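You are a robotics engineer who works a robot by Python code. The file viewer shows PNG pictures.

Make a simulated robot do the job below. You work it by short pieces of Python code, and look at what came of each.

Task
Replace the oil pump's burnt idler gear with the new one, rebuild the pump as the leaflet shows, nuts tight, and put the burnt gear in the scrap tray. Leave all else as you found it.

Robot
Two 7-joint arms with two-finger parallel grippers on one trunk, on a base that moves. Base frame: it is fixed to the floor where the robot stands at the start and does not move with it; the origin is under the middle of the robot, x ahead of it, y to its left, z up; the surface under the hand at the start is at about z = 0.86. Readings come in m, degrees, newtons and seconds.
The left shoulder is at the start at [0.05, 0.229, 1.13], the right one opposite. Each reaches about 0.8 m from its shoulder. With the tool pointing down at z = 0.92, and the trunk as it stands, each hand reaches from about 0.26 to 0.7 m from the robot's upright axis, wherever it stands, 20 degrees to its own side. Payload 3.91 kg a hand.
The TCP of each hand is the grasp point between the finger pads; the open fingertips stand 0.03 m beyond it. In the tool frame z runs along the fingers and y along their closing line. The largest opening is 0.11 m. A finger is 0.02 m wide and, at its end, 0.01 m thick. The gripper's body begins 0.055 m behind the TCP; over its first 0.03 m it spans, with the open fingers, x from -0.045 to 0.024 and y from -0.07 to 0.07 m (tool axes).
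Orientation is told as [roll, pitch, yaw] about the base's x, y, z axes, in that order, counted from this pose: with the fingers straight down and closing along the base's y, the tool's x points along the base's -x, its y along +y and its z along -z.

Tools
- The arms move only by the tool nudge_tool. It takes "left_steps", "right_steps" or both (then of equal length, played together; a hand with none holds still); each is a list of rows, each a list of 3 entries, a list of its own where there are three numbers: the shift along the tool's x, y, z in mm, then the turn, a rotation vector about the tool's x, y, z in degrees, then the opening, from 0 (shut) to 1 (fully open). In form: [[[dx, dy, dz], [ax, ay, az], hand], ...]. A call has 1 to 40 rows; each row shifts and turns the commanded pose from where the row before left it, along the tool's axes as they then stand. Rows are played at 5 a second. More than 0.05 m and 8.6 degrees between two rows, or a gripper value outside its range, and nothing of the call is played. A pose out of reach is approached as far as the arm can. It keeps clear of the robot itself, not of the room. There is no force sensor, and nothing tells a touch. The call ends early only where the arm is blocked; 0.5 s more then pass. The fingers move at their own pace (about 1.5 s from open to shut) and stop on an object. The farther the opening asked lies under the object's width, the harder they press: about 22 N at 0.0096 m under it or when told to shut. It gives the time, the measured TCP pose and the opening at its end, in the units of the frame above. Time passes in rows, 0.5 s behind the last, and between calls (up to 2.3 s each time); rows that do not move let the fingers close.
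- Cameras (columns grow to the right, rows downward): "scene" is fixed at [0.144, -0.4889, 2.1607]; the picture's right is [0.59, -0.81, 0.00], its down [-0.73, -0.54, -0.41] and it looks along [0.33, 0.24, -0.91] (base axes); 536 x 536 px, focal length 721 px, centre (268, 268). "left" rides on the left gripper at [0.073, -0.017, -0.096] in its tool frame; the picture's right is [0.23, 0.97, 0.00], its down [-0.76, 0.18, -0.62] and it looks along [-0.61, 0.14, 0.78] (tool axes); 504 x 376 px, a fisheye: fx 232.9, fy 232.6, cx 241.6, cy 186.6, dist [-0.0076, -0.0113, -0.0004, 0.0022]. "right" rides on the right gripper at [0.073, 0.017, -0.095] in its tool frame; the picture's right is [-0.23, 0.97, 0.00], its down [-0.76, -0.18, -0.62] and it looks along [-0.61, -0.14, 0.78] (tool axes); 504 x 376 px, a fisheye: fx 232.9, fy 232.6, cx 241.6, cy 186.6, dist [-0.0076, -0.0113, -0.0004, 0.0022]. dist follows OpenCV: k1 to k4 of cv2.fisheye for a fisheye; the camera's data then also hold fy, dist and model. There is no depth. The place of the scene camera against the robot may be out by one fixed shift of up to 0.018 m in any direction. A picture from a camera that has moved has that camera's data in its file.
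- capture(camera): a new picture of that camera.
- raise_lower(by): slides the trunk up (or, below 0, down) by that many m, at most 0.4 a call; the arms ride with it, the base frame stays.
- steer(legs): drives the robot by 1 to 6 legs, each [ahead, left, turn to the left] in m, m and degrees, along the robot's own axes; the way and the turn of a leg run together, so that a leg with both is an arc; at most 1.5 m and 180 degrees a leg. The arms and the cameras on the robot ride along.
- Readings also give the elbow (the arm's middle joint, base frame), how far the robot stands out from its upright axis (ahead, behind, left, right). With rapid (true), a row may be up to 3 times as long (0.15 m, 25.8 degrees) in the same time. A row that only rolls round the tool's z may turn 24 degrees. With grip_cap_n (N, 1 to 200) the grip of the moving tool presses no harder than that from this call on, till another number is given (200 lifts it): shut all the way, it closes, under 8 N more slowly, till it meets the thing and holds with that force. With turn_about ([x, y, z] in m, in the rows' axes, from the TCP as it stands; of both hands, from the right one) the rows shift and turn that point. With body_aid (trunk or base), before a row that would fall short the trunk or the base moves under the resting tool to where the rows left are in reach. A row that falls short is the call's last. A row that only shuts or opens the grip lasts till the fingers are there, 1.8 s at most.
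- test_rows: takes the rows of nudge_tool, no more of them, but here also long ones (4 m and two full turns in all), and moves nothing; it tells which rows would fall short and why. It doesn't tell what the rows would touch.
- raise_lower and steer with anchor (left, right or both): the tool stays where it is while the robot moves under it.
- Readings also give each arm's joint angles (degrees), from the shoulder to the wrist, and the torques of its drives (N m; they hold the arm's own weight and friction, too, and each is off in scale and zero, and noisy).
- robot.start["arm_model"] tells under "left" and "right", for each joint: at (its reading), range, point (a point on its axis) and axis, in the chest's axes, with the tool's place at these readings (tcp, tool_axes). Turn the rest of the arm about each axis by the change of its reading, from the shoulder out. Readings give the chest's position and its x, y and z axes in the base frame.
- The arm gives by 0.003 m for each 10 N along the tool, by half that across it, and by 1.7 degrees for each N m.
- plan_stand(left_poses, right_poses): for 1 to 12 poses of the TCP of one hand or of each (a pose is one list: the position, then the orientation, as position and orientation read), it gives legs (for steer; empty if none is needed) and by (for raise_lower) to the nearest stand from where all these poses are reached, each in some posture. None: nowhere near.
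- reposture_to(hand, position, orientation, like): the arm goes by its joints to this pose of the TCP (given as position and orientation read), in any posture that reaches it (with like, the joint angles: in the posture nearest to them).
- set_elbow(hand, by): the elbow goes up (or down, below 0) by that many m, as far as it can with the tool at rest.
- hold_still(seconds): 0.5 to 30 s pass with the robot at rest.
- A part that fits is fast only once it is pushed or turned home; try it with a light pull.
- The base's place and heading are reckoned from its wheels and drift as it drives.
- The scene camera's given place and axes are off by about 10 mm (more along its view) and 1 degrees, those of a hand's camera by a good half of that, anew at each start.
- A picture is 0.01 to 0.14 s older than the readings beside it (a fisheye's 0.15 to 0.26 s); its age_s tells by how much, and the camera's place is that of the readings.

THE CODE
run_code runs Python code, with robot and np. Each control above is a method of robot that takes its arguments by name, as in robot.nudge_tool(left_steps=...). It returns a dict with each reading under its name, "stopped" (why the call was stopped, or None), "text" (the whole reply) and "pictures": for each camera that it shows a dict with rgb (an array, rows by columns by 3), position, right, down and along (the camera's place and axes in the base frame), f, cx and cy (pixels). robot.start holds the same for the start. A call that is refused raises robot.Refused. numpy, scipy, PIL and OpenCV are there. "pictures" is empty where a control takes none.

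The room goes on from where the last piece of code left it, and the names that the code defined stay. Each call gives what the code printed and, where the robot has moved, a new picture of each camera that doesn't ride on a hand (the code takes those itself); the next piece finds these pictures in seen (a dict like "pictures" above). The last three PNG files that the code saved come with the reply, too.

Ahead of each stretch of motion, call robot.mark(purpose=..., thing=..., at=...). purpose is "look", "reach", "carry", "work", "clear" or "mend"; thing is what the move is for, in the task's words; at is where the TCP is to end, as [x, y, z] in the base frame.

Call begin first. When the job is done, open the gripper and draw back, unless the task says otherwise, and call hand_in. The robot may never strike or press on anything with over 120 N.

Request:
begin()

```text
The code runs in /workdir/runs/start0.
time_s: 0.0
left_position: [0.502, 0.2103, 1.0829]
left_orientation: [0.0, 0.0, 0.1]
left_gripper_width: 0.1101
left_joint angles: [105.7, 39.7, -87.2, 85.9, -78.6, 103.5, -132.1]
left_joint torques: [13.73, -0.97, 4.94, -0.43, -0.01, -0.1, -0.1]
left_elbow: [0.2923, 0.4111, 1.2016]
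right_position: [0.5251, -0.244, 1.0633]
right_orientation: [0.0, 0.0, 0.0]
right_gripper_width: 0.1099
right_joint angles: [94.1, 39.9, -73.3, 80.3, -90.1, 109.6, -139.2]
right_joint torques: [14.36, -0.02, 8.94, -0.41, 0.02, 0.09, 0.01]
right_elbow: [0.2978, -0.4154, 1.1554]
trunk travel left (down, up): [-0.35, 0.153]
robot x, y, heading: [0.0, -0.0002, -0.2]
stands out: [0.574, 0.295, 0.476, 0.483]
chest position: [0.0005, -0.0008, 1.1304]
chest axes: [[1.0, 0.0, 0.0], [0.0, 1.0, 0.0], [0.0, 0.0, 1.0]]
at 0 s; pictures: scene
```

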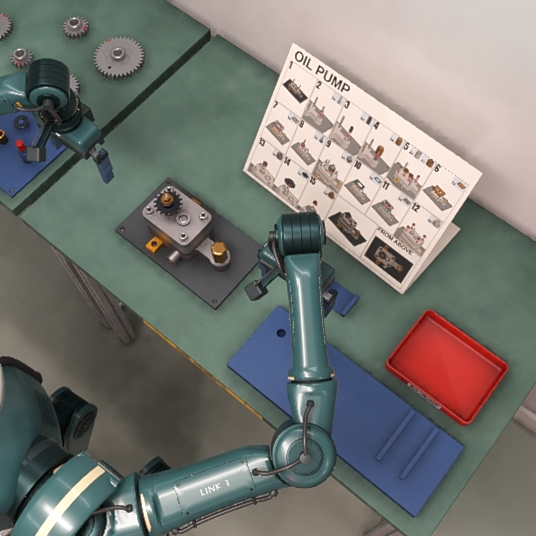

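```python
from PIL import Image
import cv2, json
print(robot.start.keys())
print(robot.start["arm_model"])
def cap(c, name=None, scale=2):
    r = robot.capture(camera=c)
    p = r["pictures"][c]
    if name:
        im = Image.fromarray(p["rgb"]); im = im.resize((im.width*scale, im.height*scale), Image.LANCZOS); im.save(name)
    return p
pl = cap("left","l.png"); pr = cap("right","r.png"); ps = cap("scene","s.png")
for p in (pl,pr,ps): print({k:v for k,v in p.items() if k!="rgb"})
```

```text
dict_keys(['stopped', 'text', 'time_s', 'left_position', 'left_orientation', 'left_gripper_width', 'left_joint angles', 'left_joint torques', 'left_elbow', 'right_position', 'right_orientation', 'right_gripper_width', 'right_joint angles', 'right_joint torques', 'right_elbow', 'trunk travel left (down, up)', 'robot x, y, heading', 'stands out', 'chest position', 'chest axes', 'pictures', 'arm_model'])
{'left': {'at': [105.71, 39.73, -87.18, 85.92, -78.61, 103.55, -132.1], 'range': [[-66.0, 170.0], [-23.0, 147.0], [-147.0, 147.0], [2.0, 144.0], [-164.0, 164.0], [-115.0, 115.0], [-172.0, 172.0]], 'point': [[0.05, 0.1646, 0.0], [0.05, 0.229, 0.0], [0.1189, 0.2884, 0.0194], [0.2915, 0.4118, 0.069], [0.3681, 0.3564, 0.0953], [0.5012, 0.2094, 0.1431], [0.5012, 0.2094, 0.0881]], 'axis': [[0.0, -1.0, 0.0], [-0.2708, 0.0, 0.9626], [-0.7403, -0.6392, -0.2083], [0.3007, -0.0378, -0.953], [-0.6524, 0.7208, -0.2344], [0.7414, 0.6711, 0.0001], [-0.0002, 0.0001, 1.0]], 'slides': [False, False, False, False, False, False, False], 'tcp': [0.5012, 0.2094, -0.0469], 'tool_axes': [[-1.0, -0.0009, -0.0002], [-0.0009, 1.0, -0.0001], [0.0002, -0.0001, -1.0]]}, 'right': {'at': [94.11, 39.9, -73.28, 80.25, -90.12, 109.61, -139.2], 'range': [[-66.0, 170.0], [-23.0, 147.0], [-147.0, 147.0], [2.0, 144.0], [-164.0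, 164.0], [-115.0, 115.0], [-172.0, 172.0]], 'point': [[0.05, -0.1646, 0.0], [0.05, -0.229, 0.0], [0.1212, -0.2887, 0.0051], [0.299, -0.4132, 0.0237], [0.3806, -0.3692, 0.0559], [0.5261, -0.2436, 0.1243], [0.5261, -0.2436, 0.0693]], 'axis': [[0.0, -1.0, 0.0], [0.0717, 0.0, -0.9974], [0.7652, -0.6415, 0.055], [-0.2528, -0.2207, 0.942], [0.7131, 0.6155, 0.3356], [-0.6534, 0.757, -0.0001], [0.0001, -0.0001, -1.0]], 'slides': [False, False, False, False, False, False, False], 'tcp': [0.5261, -0.2437, -0.0657], 'tool_axes': [[-1.0, 0.0, -0.0001], [0.0, 1.0, -0.0001], [0.0001, -0.0001, -1.0]]}}
{'position': array([0.4298, 0.1923, 1.1778]), 'right': array([-2.277e-01,  9.737e-01, -1.000e-04]), 'down': array([0.7615, 0.1781, 0.6232]), 'along': array([ 0.6068,  0.1418, -0.7821]), 'f': 232.9, 'cx': 241.6, 'cy': 186.6, 'fy': 232.6, 'dist': array([-0.0076, -0.0113, -0.0004,  0.0022]), 'model': 'fisheye', 'age_s': 0.196}
{'position': array([ 0.4538, -0.2267,  1.1595]), 'right': array([2.285e-01, 9.735e-01, 3.000e-04]), 'down': array([ 0.7625, -0.1791,  0.6218]), 'along': array([ 0.6054, -0.1418, -0.7832]), 'f': 232.9, 'cx': 241.6, 'cy': 186.6, 'fy': 232.6, 'dist': array([-0.0076, -0.0113, -0.0004,  0.0022]), 'model': 'fisheye', 'age_s': 0.217}
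{'position': array([ 0.144 , -0.4889,  2.1607]), 'right': array([ 0.5915, -0.8063,  0.    ]), 'down': array([-0.7341, -0.5385, -0.4137]), 'along': array([ 0.3335,  0.2447, -0.9104]), 'f': 720.7, 'cx': 268.0, 'cy': 268.0, 'age_s': 0.041}
at 0 s; pictures: l.png, r.png, s.png
```

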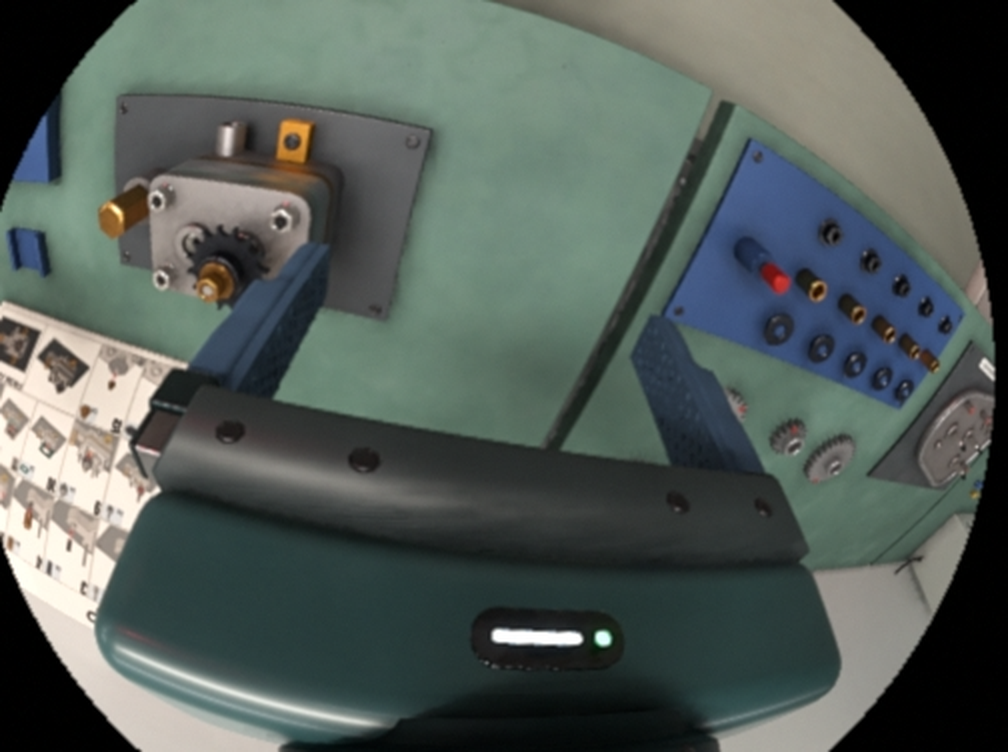

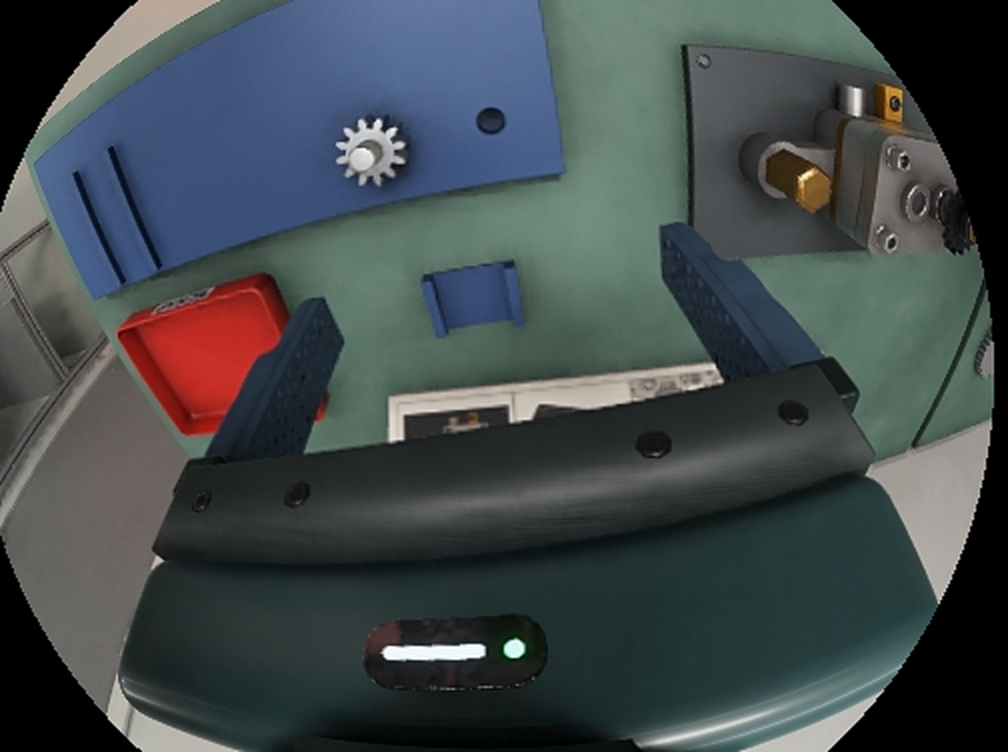

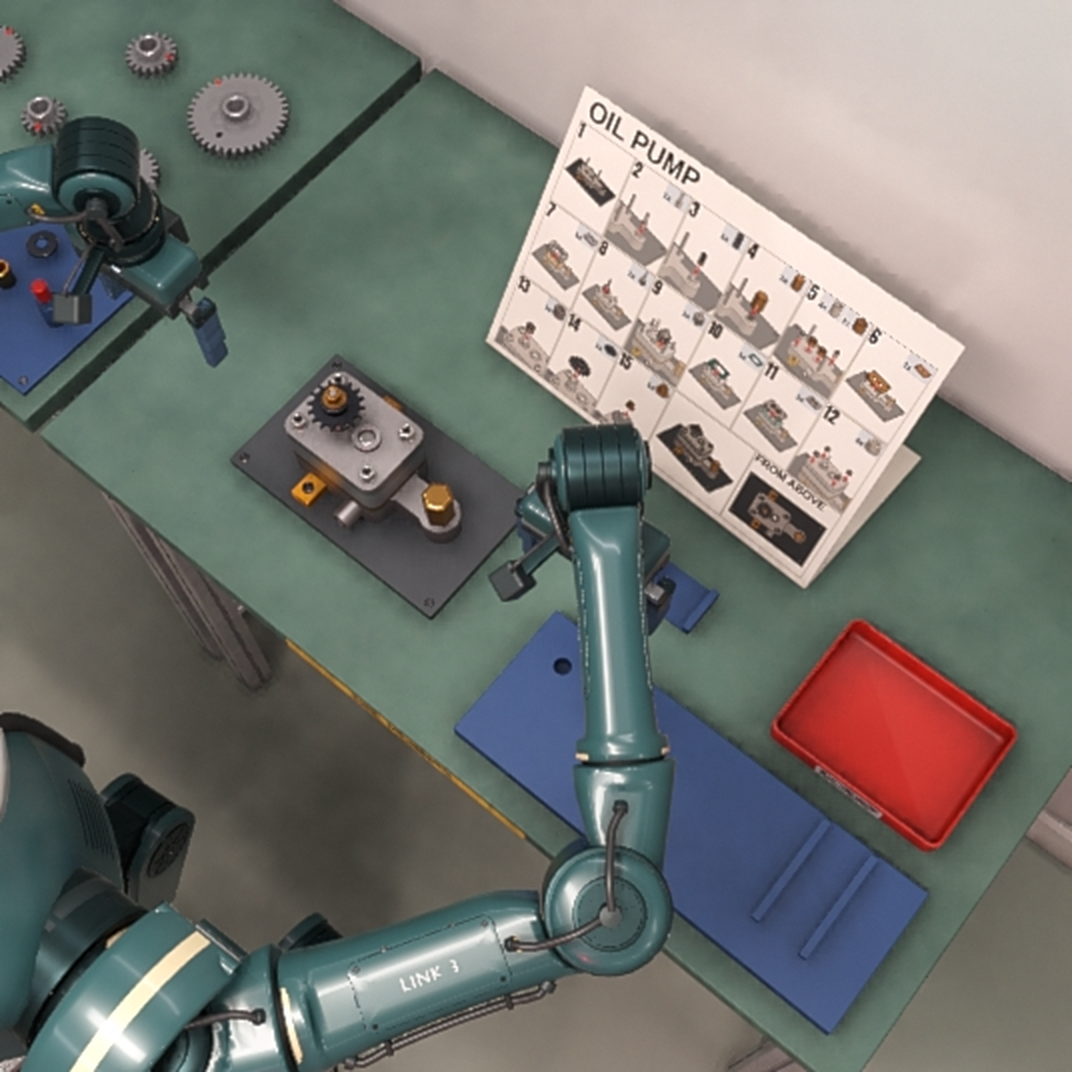

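```python
def avg(c,n=6):
    ps=[robot.capture(camera=c)["pictures"][c] for i in range(n)]
    p=dict(ps[-1]); p["rgb"]=np.mean([q["rgb"].astype(float) for q in ps],0).round().astype(np.uint8); return p
def crop(p,box,s,name):
    im=Image.fromarray(p["rgb"]).crop(box); im=im.resize((int(im.width*s),int(im.height*s)),Image.BICUBIC); im.save(name)
S0=avg("scene",8); L0=avg("left",6); R0=avg("right",6)
src=np.float32([[293.5,43],[482,173],[403,293],[243,170]])
H=cv2.getPerspectiveTransform(src,np.float32([[0,0],[1500,0],[1500,1000],[0,1000]]))
Image.fromarray(cv2.warpPerspective(S0["rgb"],H,(1500,1000),flags=cv2.INTER_CUBIC)).save("a.png")
crop(S0,(105,165,275,315),6,"b.png")
crop(L0,(40,30,230,180),6,"c.png")
```

```text
at 0 s; pictures: a.png, b.png, c.png
```

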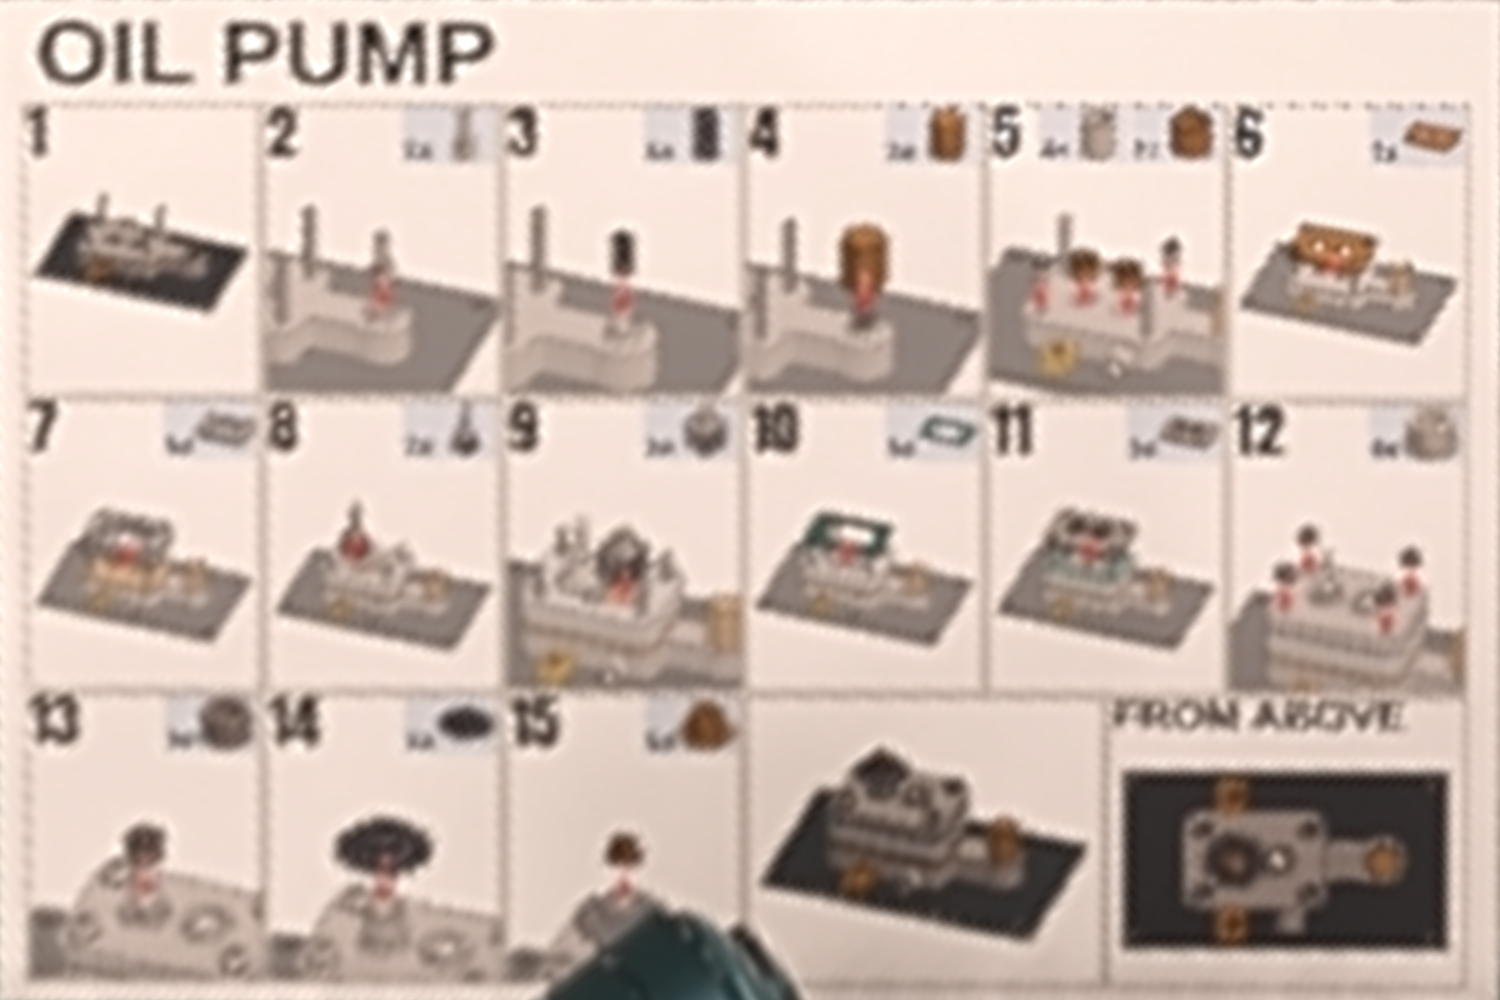

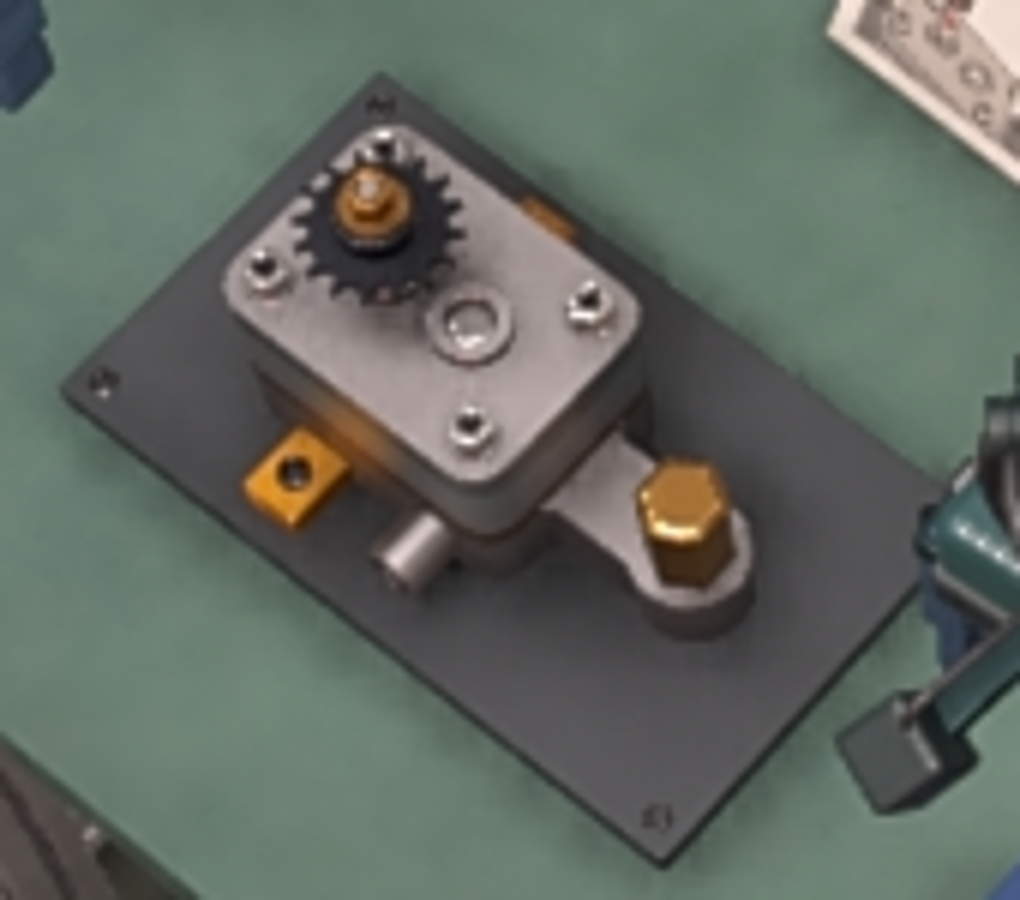

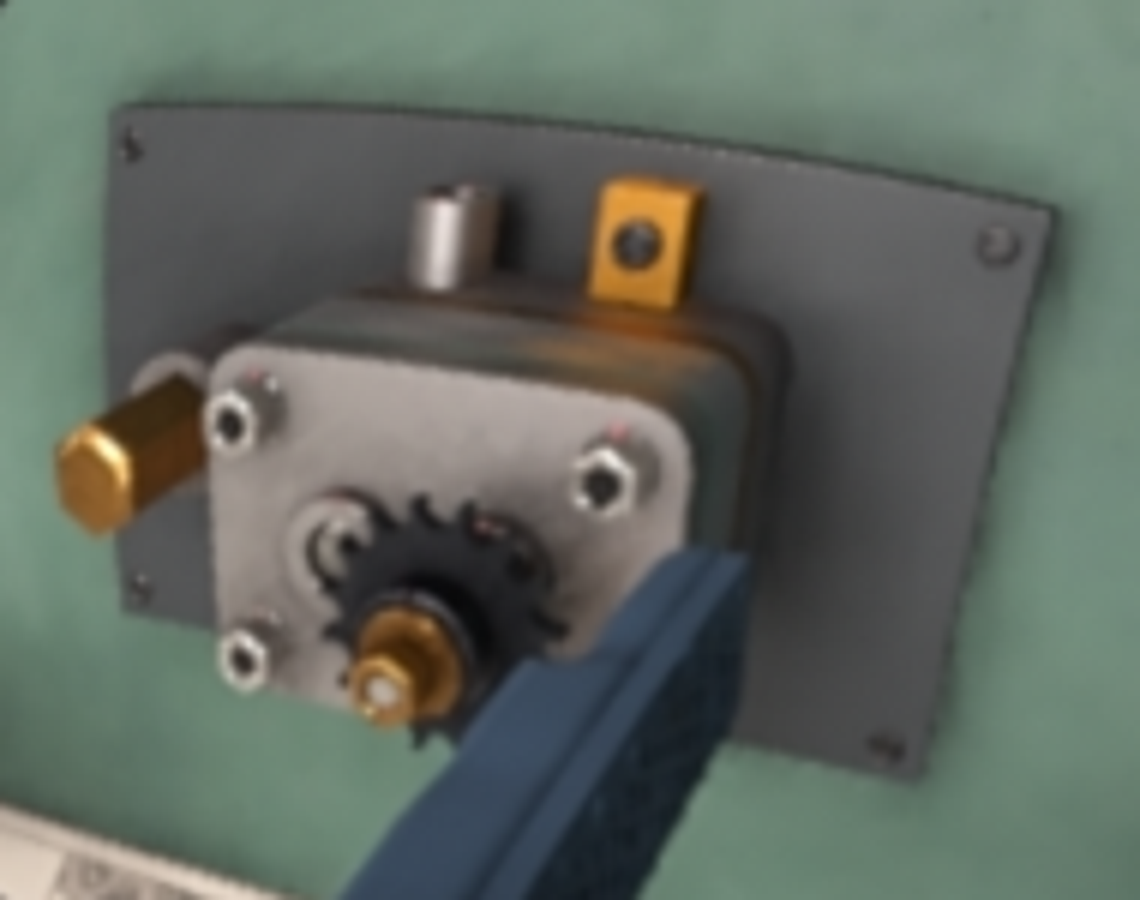

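```python
from scipy.spatial.transform import Rotation as Rot
from scipy.optimize import least_squares
np.set_printoptions(precision=4,suppress=True,linewidth=150)
def Rc(p):
    M=np.array([p["right"],p["down"],p["along"]],float).T
    u,s,vt=np.linalg.svd(M); return u@vt
def ray(p,uv):
    u,v=uv
    x=(u-p["cx"])/p["f"]; y=(v-p["cy"])/p.get("fy",p["f"])
    if p.get("model")=="fisheye":
        td=np.hypot(x,y); k=p["dist"]; t=td
        for i in range(10): t=td/(1+k[0]*t**2+k[1]*t**4+k[2]*t**6+k[3]*t**8)
        d=np.array([x/max(td,1e-9)*np.sin(t),y/max(td,1e-9)*np.sin(t),np.cos(t)])
    else:
        d=np.array([x,y,1.]); d/=np.linalg.norm(d)
    return Rc(p)@d
def proj(p,X):
    X=np.asarray(X,float); c=(X-np.array(p["position"]))@Rc(p)
    if p.get("model")=="fisheye":
        r=np.hypot(c[...,0],c[...,1]); t=np.arctan2(r,c[...,2]); k=p["dist"]
        td=t*(1+k[0]*t**2+k[1]*t**4+k[2]*t**6+k[3]*t**8); s=td/np.maximum(r,1e-9)
        return np.stack([p["cx"]+p["f"]*c[...,0]*s,p["cy"]+p["fy"]*c[...,1]*s],-1)
    return np.stack([p["cx"]+p["f"]*c[...,0]/c[...,2],p["cy"]+p["f"]*c[...,1]/c[...,2]],-1)
def onz(p,uv,z):
    d=ray(p,uv); o=np.array(p["position"]); return o+d*(z-o[2])/d[2]
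def tri(obs):
    A=np.zeros((3,3)); b=np.zeros(3)
    for p,uv in obs:
        d=ray(p,uv); o=np.array(p["position"]); M=np.eye(3)-np.outer(d,d); A+=M; b+=M@o
    X=np.linalg.solve(A,b)
    return X,[np.round(proj(p,X)-np.array(uv),1) for p,uv in obs]
def ortho(p,c,z,half,ppm=None,N=900,grid=0.01,name=None):
    # top view: up = +x, left = +y
    s=2*half/N; ii,jj=np.mgrid[0:N,0:N]
    X=np.stack([c[0]+half-(ii+.5)*s,c[1]+half-(jj+.5)*s,np.full((N,N),z)],-1)
    uv=proj(p,X).astype(np.float32)
    im=cv2.remap(p["rgb"],uv[...,0],uv[...,1],cv2.INTER_CUBIC)
    if grid:
        for g in np.arange(np.ceil((c[0]-half)/grid),(c[0]+half)/grid):
            i=int((c[0]+half-g*grid)/s); cv2.line(im,(0,i),(12,i),(255,255,0),1); cv2.putText(im,"%.3f"%(g*grid),(14,i+4),0,0.4,(255,255,0),1)
        for g in np.arange(np.ceil((c[1]-half)/grid),(c[1]+half)/grid):
            j=int((c[1]+half-g*grid)/s); cv2.line(im,(j,0),(j,12),(255,255,0),1); cv2.putText(im,"%.3f"%(g*grid),(j-20,24+12*(int(g)%2)),0,0.4,(255,255,0),1)
    if name: Image.fromarray(im).save(name)
    return im
def cp(box,s,x,y): return (box[0]+(x+.5)/s-.5, box[1]+(y+.5)/s-.5)
bS=(105,165); bL=(40,30)
crop(R0,(330,10,504,150),6,"a.png")
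crop(R0,(140,30,290,180),6,"b.png")
pts={"topnut":((370,190),(380,688)),"nutFR":((470,425),(232,425)),"nutFL":((265,265),(602,483)),"nutBR":((590,298),(243,660)),"cap":((682,497),(92,478)),"clamp":((293,472),(635,243)),"scrFL":((103,382),(996,245)),"scrFR":((657,817),(132,145)),"scrBL":((381,105),(886,745))}
for k,(a,b) in pts.items(): print(k,tri([(S0,cp(bS,6,*a)),(L0,cp(bL,6,*b))]))
ortho(S0,(0.55,-0.15),0.86,0.6,N=1200,grid=0.1,name="c.png");
```

```text
topnut (array([0.5733, 0.0676, 0.978 ]), [array([-1.7,  5. ]), array([0.7, 8.8])])
nutFR (array([0.5394, 0.0076, 0.9401]), [array([-2.8,  4.8]), array([-0.6,  8.2])])
nutFL (array([0.5455, 0.0973, 0.9381]), [array([-2.7,  5. ]), array([-0.6,  9.3])])
nutBR (array([0.5979, 0.0038, 0.9392]), [array([-2. ,  5.2]), array([0.4, 7.7])])
cap (array([ 0.5643, -0.056 ,  0.9216]), [array([-2.9,  5.3]), array([-0.3,  7.8])])
clamp (array([0.5131, 0.0739, 0.8711]), [array([-3.7,  4.4]), array([-2. ,  7.8])])
scrFL (array([0.5056, 0.1553, 0.8562]), [array([-4.,  4.]), array([-2.8,  7.6])])
scrFR (array([ 0.4914, -0.0948,  0.8565]), [array([-3.9,  4.5]), array([-1.5,  6.6])])
scrBL (array([0.653 , 0.1497, 0.8423]), [array([-1. ,  4.6]), array([0.8, 5.7])])
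at 0 s; pictures: a.png, b.png, c.png
```

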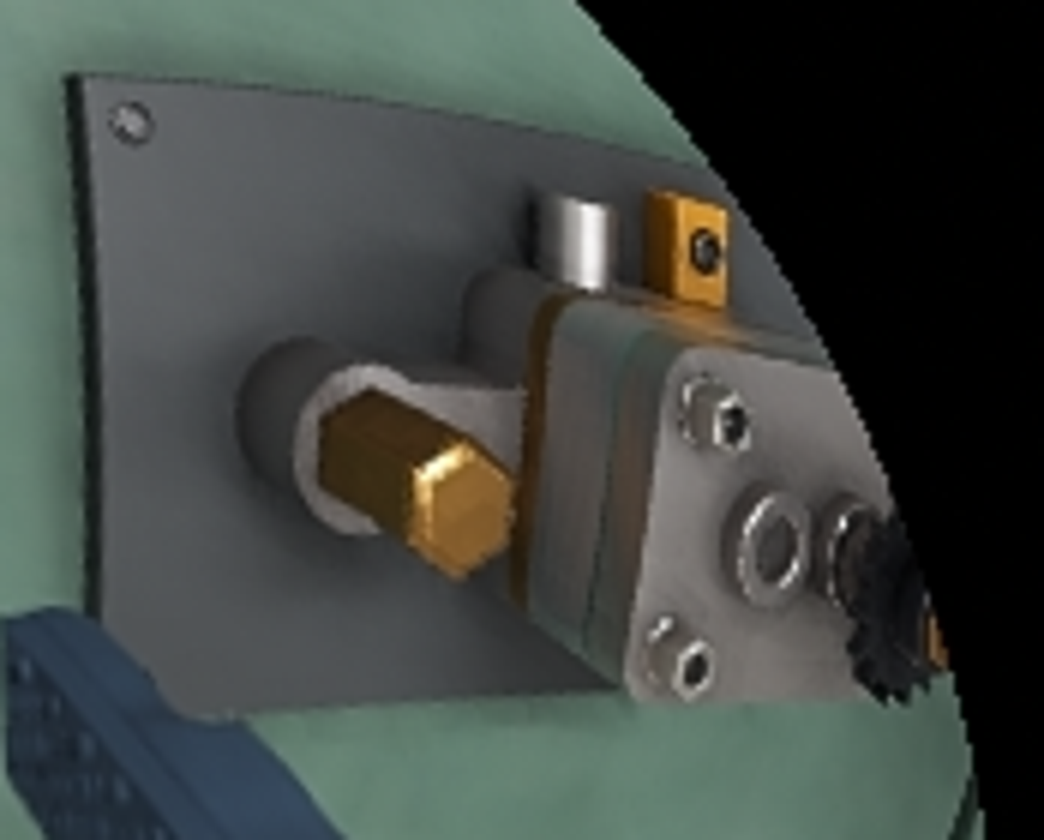

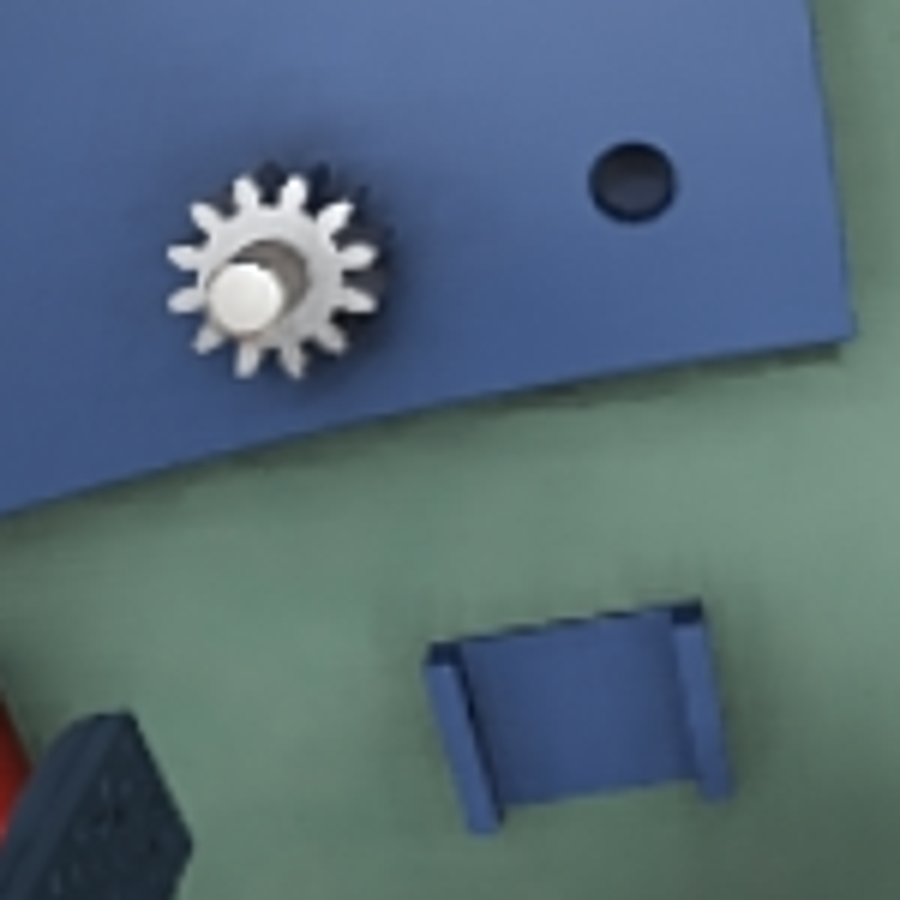

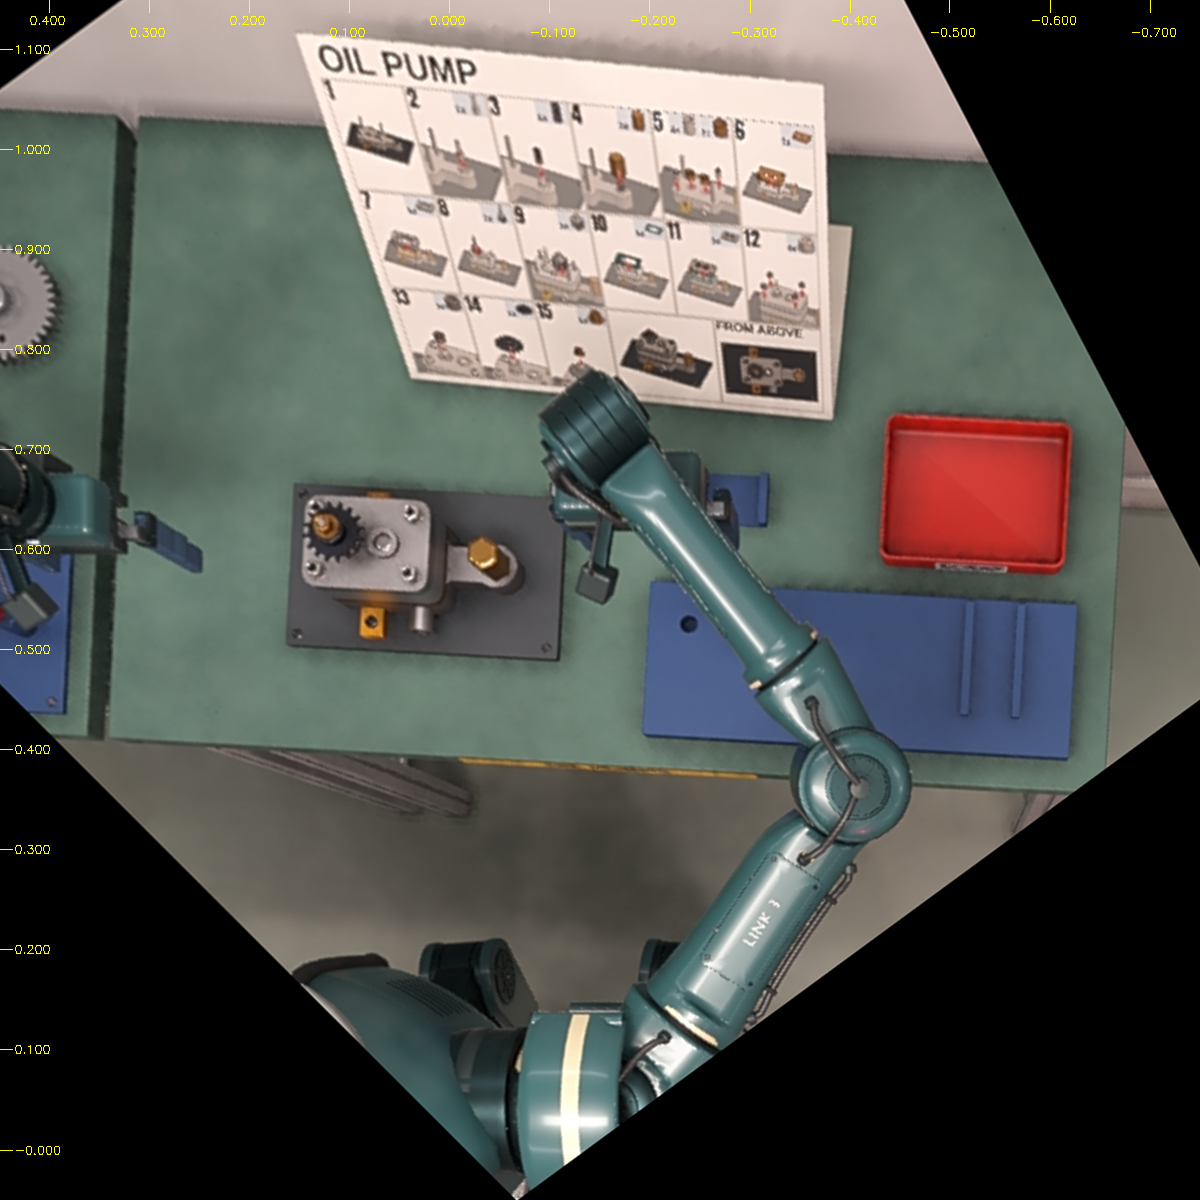

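```python
bR=(330,10)
pts2={"nutFR":((733,420),(232,425)),"nutBR":((694,668),(243,660)),"cap":((462,510),(92,478)),"clamp":((706,248),(635,243)),"scrFR":((131,122),(132,145)),"plateFR":((78,78),(112,105)),"boss":((768,548),(340,548))}
for k,(a,b) in pts2.items(): print(k,tri([(R0,cp(bR,6,*a)),(L0,cp(bL,6,*b))]))
ortho(L0,(0.56,0.05),0.94,0.1,N=900,grid=0.02,name="a.png");
ortho(R0,(0.55,-0.35),0.875,0.3,N=1200,grid=0.05,name="b.png");
crop(L0,(0,130,110,330),6,"c.png")
```

```text
nutFR (array([0.5197, 0.0175, 0.9491]), [array([0.7, 3.5]), array([ 0.3, -3.6])])
nutBR (array([0.5753, 0.0141, 0.949 ]), [array([0.5, 2.4]), array([ 0.3, -2.4])])
cap (array([ 0.545 , -0.0457,  0.9283]), [array([0.5, 2.5]), array([ 0.2, -2.2])])
clamp (array([0.4933, 0.0799, 0.8819]), [array([0.6, 3.4]), array([ 0.4, -4. ])])
scrFR (array([ 0.4736, -0.0863,  0.8622]), [array([1. , 3.9]), array([ 0.1, -3.2])])
plateFR (array([ 0.4626, -0.0968,  0.8601]), [array([0.9, 3.4]), array([ 0. , -2.7])])
boss (array([0.5487, 0.0404, 0.9445]), [array([0.4, 2. ]), array([ 0.3, -2.1])])
at 0 s; pictures: a.png, b.png, c.png
```

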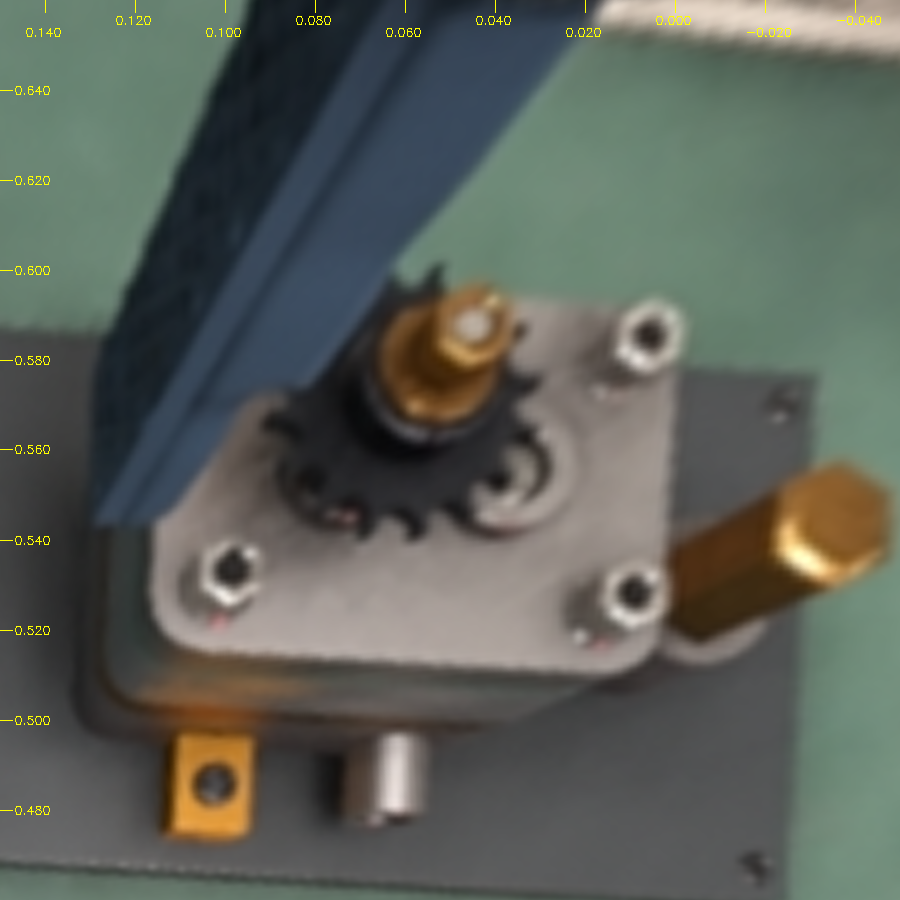

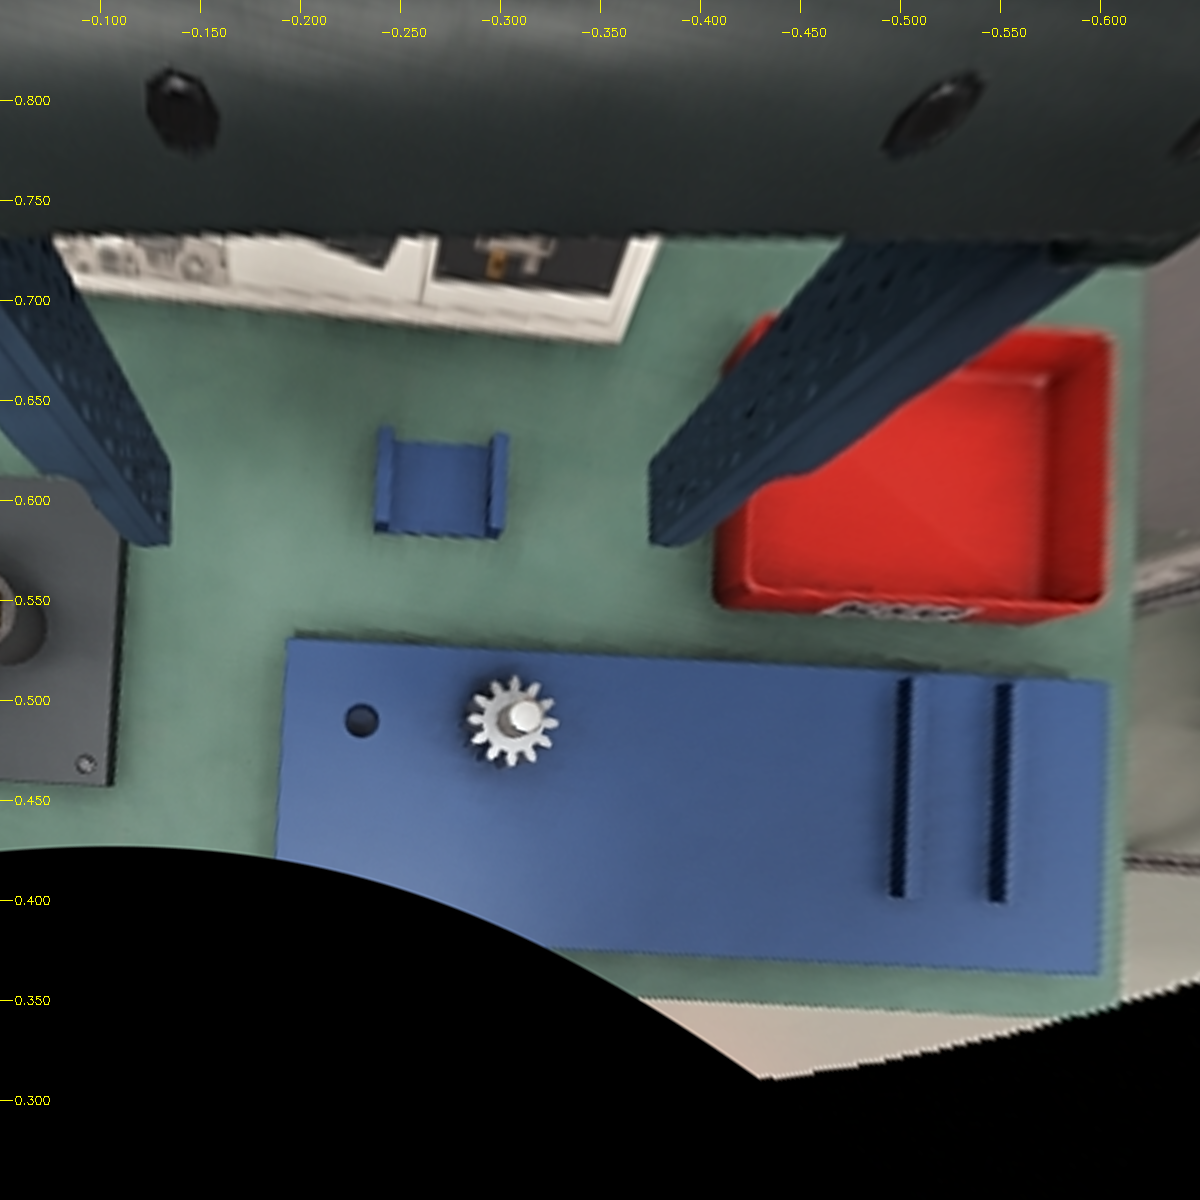

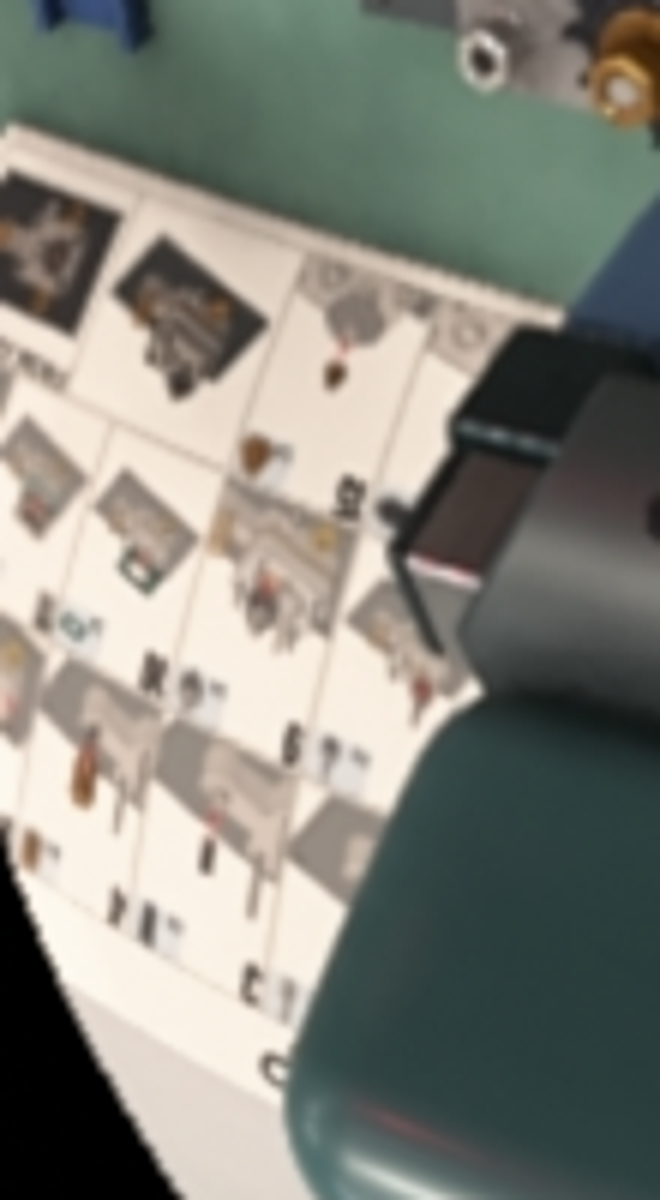

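```python
import pickle
RB=np.diag([-1.,1.,-1.])
def Rrpy(r,p,y): return Rot.from_euler("xyz",[r,p,y],degrees=True).as_matrix()@RB
def rpy(R): return Rot.from_matrix(R@RB).as_euler("xyz",degrees=True)
st=robot.start
CMD={h:dict(p=np.array(st[h+"_position"],float),e=np.array([0.,0.,0.]),g=1.0) for h in("left","right")}
LAST=st
def path(h,wps,v=0.035,w=8.0,ease=True):
    """wps: list of (pos, euler(unwrapped), grip[, vmax]); returns list of (p,e,g) samples"""
    cur=(CMD[h]["p"].copy(),CMD[h]["e"].copy(),CMD[h]["g"]); out=[]
    for wp in wps:
        p=cur[0] if wp[0] is None else np.array(wp[0],float); e=cur[1] if wp[1] is None else np.array(wp[1],float); g=cur[2] if wp[2] is None else wp[2]
        vv=wp[3] if len(wp)>3 else v
        d=np.linalg.norm(p-cur[0]); de=e-cur[1]
        pure=d<1e-7 and abs(de[0])+abs(de[1])<1e-7
        a=np.linalg.norm(de)
        n=int(max(1,np.ceil(d/vv-1e-6),np.ceil(a/(23.5 if pure else w)-1e-6)))
        for i in range(1,n+1):
            t=i/n; out.append((cur[0]+(p-cur[0])*t,cur[1]+de*t,cur[2]+(g-cur[2])*t))
        cur=(p,e,g)
    return out
def torows(h,S):
    p=CMD[h]["p"]; R=Rrpy(*CMD[h]["e"]); rows=[]
    for q,e,g in S:
        R2=Rrpy(*e); d=R.T@(q-p)*1000; wv=np.degrees(Rot.from_matrix(R.T@R2).as_rotvec())
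        rows.append([[round(float(x),4) for x in d],[round(float(x),4) for x in wv],float(np.clip(g,0,1))]); p=q; R=R2
    return rows
def resample(S,n,h):
    S0_=[(CMD[h]["p"],CMD[h]["e"],CMD[h]["g"])]+S; m=len(S); out=[]
    for i in range(1,n+1):
        t=i*m/n; k=min(int(t),m-1); f=t-k
        out.append(tuple(S0_[k][j]*(1-f)+S0_[k+1][j]*f for j in range(3)))
    return out
def show(r,hs=("right",)):
    for h in hs:
        print(h,"t",r["time_s"],"pos",r[h+"_position"],"err mm",np.round((np.array(r[h+"_position"])-CMD[h]["p"])*1000,1),"ori",r[h+"_orientation"],"cmd",np.round(CMD[h]["e"],1),"w",r[h+"_gripper_width"],"\n   q",r[h+"_joint angles"],"tq",r[h+"_joint torques"],"STOP" if r["stopped"] else "",r["stopped"] or "")
def play(right=None,left=None,test=False,quiet=False,**kw):
    global LAST
    D={h:S for h,S in(("right",right),("left",left)) if S}
    n=max(len(S) for S in D.values())
    D={h:(S if len(S)==n else resample(S,n,h)) for h,S in D.items()}
    if test:
        r=robot.test_rows(**{h+"_steps":torows(h,S) for h,S in D.items()}); print(n,r["text"]); return r
    for k in range(0,n,40):
        r=robot.nudge_tool(**{h+"_steps":torows(h,S[k:k+40]) for h,S in D.items()},**kw); LAST=r
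        for h,S in D.items():
            q,e,g=S[k:k+40][-1]; CMD[h]=dict(p=np.array(q),e=np.array(e),g=g)
        if r["stopped"]:
            print(r["text"]); break
    if not quiet: show(r,tuple(D))
    return r
r=play(right=path("right",[((0.60,-0.10,1.07),(0,-40,0),1.0)]),test=True)
r=play(left=path("left",[((0.53,0.25,1.0),(0,-50,-80),1.0)]),test=True)
print(Rrpy(0,-40,0)); print(Rrpy(0,-50,-80))
print({k:v for k,v in r.items() if k!="text"})
```

```text
5 every row is in reach
12 left hand would fall short: row 7, 8, 9, 10, 11, 12 (row 7: joint 7 at its end (1 is at the shoulder); short by 0.008 m and 8.0 degrees; another posture of the arm reaches the last pose; with body_aid the robot looks for a place from which the rows are in reach)
[[-0.766   0.      0.6428]
 [ 0.      1.      0.    ]
 [-0.6428  0.     -0.766 ]]
[[-0.1116  0.9848  0.133 ]
 [ 0.633   0.1736 -0.7544]
 [-0.766   0.     -0.6428]]
{'stopped': None, 'left hand would fall short': 'row 7, 8, 9, 10, 11, 12 (row 7: joint 7 at its end (1 is at the shoulder); short by 0.008 m and 8.0 degrees; another posture of the arm reaches the last pose; with body_aid the robot looks for a place from which the rows are in reach)', 'pictures': {}}
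at 0 s; pictures: scene
```

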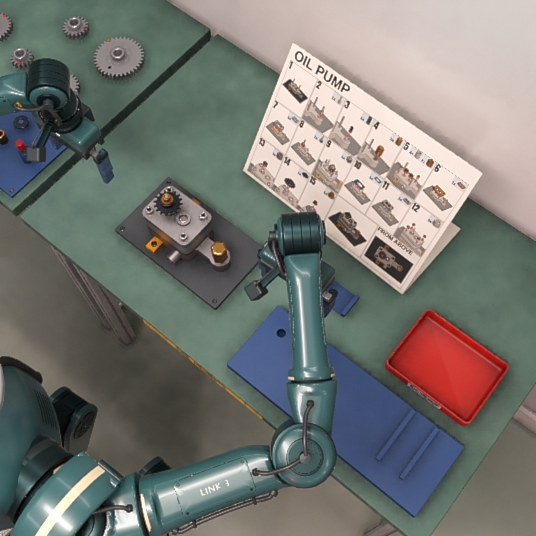

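```python
AM=robot.start["arm_model"]
def fk(h,q,chest=(0.0005,-0.0008,1.1304)):
    m=AM[h]; R=np.eye(3); t=np.zeros(3); pts=[]
    for i in range(7):
        a=np.array(m["axis"][i]); a=a/np.linalg.norm(a); c=np.array(m["point"][i]); pts.append(R@c+t+chest)
        Ri=Rot.from_rotvec(a*np.radians(q[i]-m["at"][i])).as_matrix()
        t=t+R@(c-Ri@c); R=R@Ri
    return R@np.array(m["tcp"])+t+chest, R@np.array(m["tool_axes"]).T, np.array(pts)
def ik(h,p,R,q0):
    lo,hi=np.array(AM[h]["range"]).T
    def f(q):
        P,Q,_=fk(h,q); return np.r_[(P-p)*1000,np.degrees(Rot.from_matrix(Q.T@R).as_rotvec())*3,(q-q0)[:6]*0.01]
    s=least_squares(f,np.clip(q0,lo+1,hi-1),bounds=(lo,hi)); return s.x,np.linalg.norm(s.fun[:6])
qr=np.array(st["right_joint angles"]); ql=np.array(st["left_joint angles"])
for p in [(0.553,0.077,1.0),(0.52,0.017,0.97),(0.58,0.1,0.97),(0.43,-0.25,0.91),(0.45,-0.52,0.92),(0.61,-0.27,0.91)]:
    q,e=ik("right",np.array(p),Rrpy(0,0,0),qr); print(p,q.round(0),round(e,2))
for e_ in [(0,-50,-40),(0,-50,-55),(0,-50,-65),(-45,0,0),(-60,0,0),(-80,0,0),(-70,0,20),(-70,0,35),(-30,-30,0)]:
    q,e=ik("left",np.array((0.52,0.22,0.99)),Rrpy(*e_),ql); print(e_,q.round(0),round(e,2),Rrpy(*e_)[:,2].round(2),Rrpy(*e_)[:,0].round(2),fk("left",q)[2][[3,5]].round(2).tolist())
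```

```text
(0.553, 0.077, 1.0) [  93.  -14.  -80.   37.  -96.   98. -130.] 0.01
(0.52, 0.017, 0.97) [  87.    5.  -80.   67.  -96.   98. -118.] 0.0
(0.58, 0.1, 0.97) [  93.  -23.  -90.   18.  -88.   90. -139.] 10.54
(0.43, -0.25, 0.91) [  77.   57.  -80.  110.  -97.   92. -127.] 0.0
(0.45, -0.52, 0.92) [  92.   75.  -97.   82.  -90.   85. -172.] 7.37
(0.61, -0.27, 0.91) [  82.   30.  -79.   54.  -99.   91. -157.] 0.0
(0, -50, -40) [  93.   69.  -97.  113.  -97.   36. -172.] 0.02 [ 0.59 -0.49 -0.64] [-0.49  0.41 -0.77] [[0.18, 0.51, 1.13], [0.41, 0.31, 1.11]]
(0, -50, -55) [ 131.   57. -147.  115.  -92.   12. -172.] 35.65 [ 0.44 -0.63 -0.64] [-0.37  0.53 -0.77] [[0.2, 0.48, 1.24], [0.4, 0.31, 1.1]]
(0, -50, -65) [ 130.   57. -147.  116.  -98.    9. -172.] 58.96 [ 0.32 -0.69 -0.64] [-0.27  0.58 -0.77] [[0.2, 0.48, 1.23], [0.4, 0.3, 1.1]]
(-45, 0, 0) [  82.   55.  -80.   82.  -54.   74. -158.] 0.0 [ 0.   -0.71 -0.71] [-1.  0.  0.] [[0.24, 0.47, 1.11], [0.52, 0.35, 1.12]]
(-60, 0, 0) [  75.   56.  -76.   79.  -40.   72. -169.] 0.0 [ 0.   -0.87 -0.5 ] [-1.  0.  0.] [[0.23, 0.48, 1.09], [0.52, 0.38, 1.09]]
(-80, 0, 0) [  49.   49.  -42.   73.  -40.   79. -172.] 0.01 [ 0.   -0.98 -0.17] [-1.  0.  0.] [[0.22, 0.45, 1.0], [0.52, 0.41, 1.02]]
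(-70, 0, 20) [  69.   67.  -77.   94.  -32.   44. -166.] 0.0 [ 0.32 -0.88 -0.34] [-0.94 -0.34  0.  ] [[0.18, 0.51, 1.08], [0.46, 0.39, 1.05]]
(-70, 0, 35) [  69.   72.  -79.  106.  -44.   24. -150.] 0.01 [ 0.54 -0.77 -0.34] [-0.82 -0.57 -0.  ] [[0.16, 0.52, 1.09], [0.42, 0.37, 1.06]]
(-30, -30, 0) [  86.   65.  -85.  107.  -85.   51. -149.] 0.0 [ 0.43 -0.5  -0.75] [-0.87  0.   -0.5 ] [[0.2, 0.5, 1.12], [0.44, 0.31, 1.13]]
at 0 s; pictures: none, as the robot has not moved
```

```python
robot.mark(purpose="reach",thing="oil pump",at=[0.605,-0.184,1.063])
r=robot.steer(legs=[[0.08,0.06,0]]); LAST=r
print(r["text"])
R1=avg("right",4); L1=avg("left",4)
crop(R1,(0,0,504,376),2,"a.png"); crop(L1,(0,0,504,376),2,"b.png")
print(R1["position"],R1["right"],R1["down"],R1["along"])
```

```text
time_s: 1.5
left_position: [0.5817, 0.2699, 1.0822]
left_orientation: [0.0, 0.0, 0.1]
left_gripper_width: 0.1101
left_joint angles: [105.7, 39.7, -87.2, 85.9, -78.6, 103.5, -132.1]
left_joint torques: [13.7, -0.73, 5.31, -0.22, -0.06, -0.03, -0.12]
left_elbow: [0.3733, 0.473, 1.1984]
right_position: [0.6069, -0.183, 1.0647]
right_orientation: [0.0, 0.0, 0.0]
right_gripper_width: 0.1099
right_joint angles: [94.1, 39.9, -73.3, 80.3, -90.1, 109.6, -139.2]
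right_joint torques: [14.22, -0.1, 8.96, -0.54, 0.04, 0.09, -0.01]
right_elbow: [0.3783, -0.3516, 1.1555]
trunk travel left (down, up): [-0.35, 0.153]
robot x, y, heading: [0.0819, 0.0617, -0.2]
stands out: [0.574, 0.295, 0.476, 0.483]
chest position: [0.0817, 0.062, 1.1298]
chest axes: [[1.0, 0.0003, -0.0003], [-0.0003, 1.0, -0.0002], [0.0003, 0.0002, 1.0]]
[ 0.5338 -0.1651  1.1596] [0.2264 0.974  0.0002] [ 0.7609 -0.177   0.6242] [ 0.608  -0.1412 -0.7813]
at 2 s; pictures: scene, a.png, b.png
```

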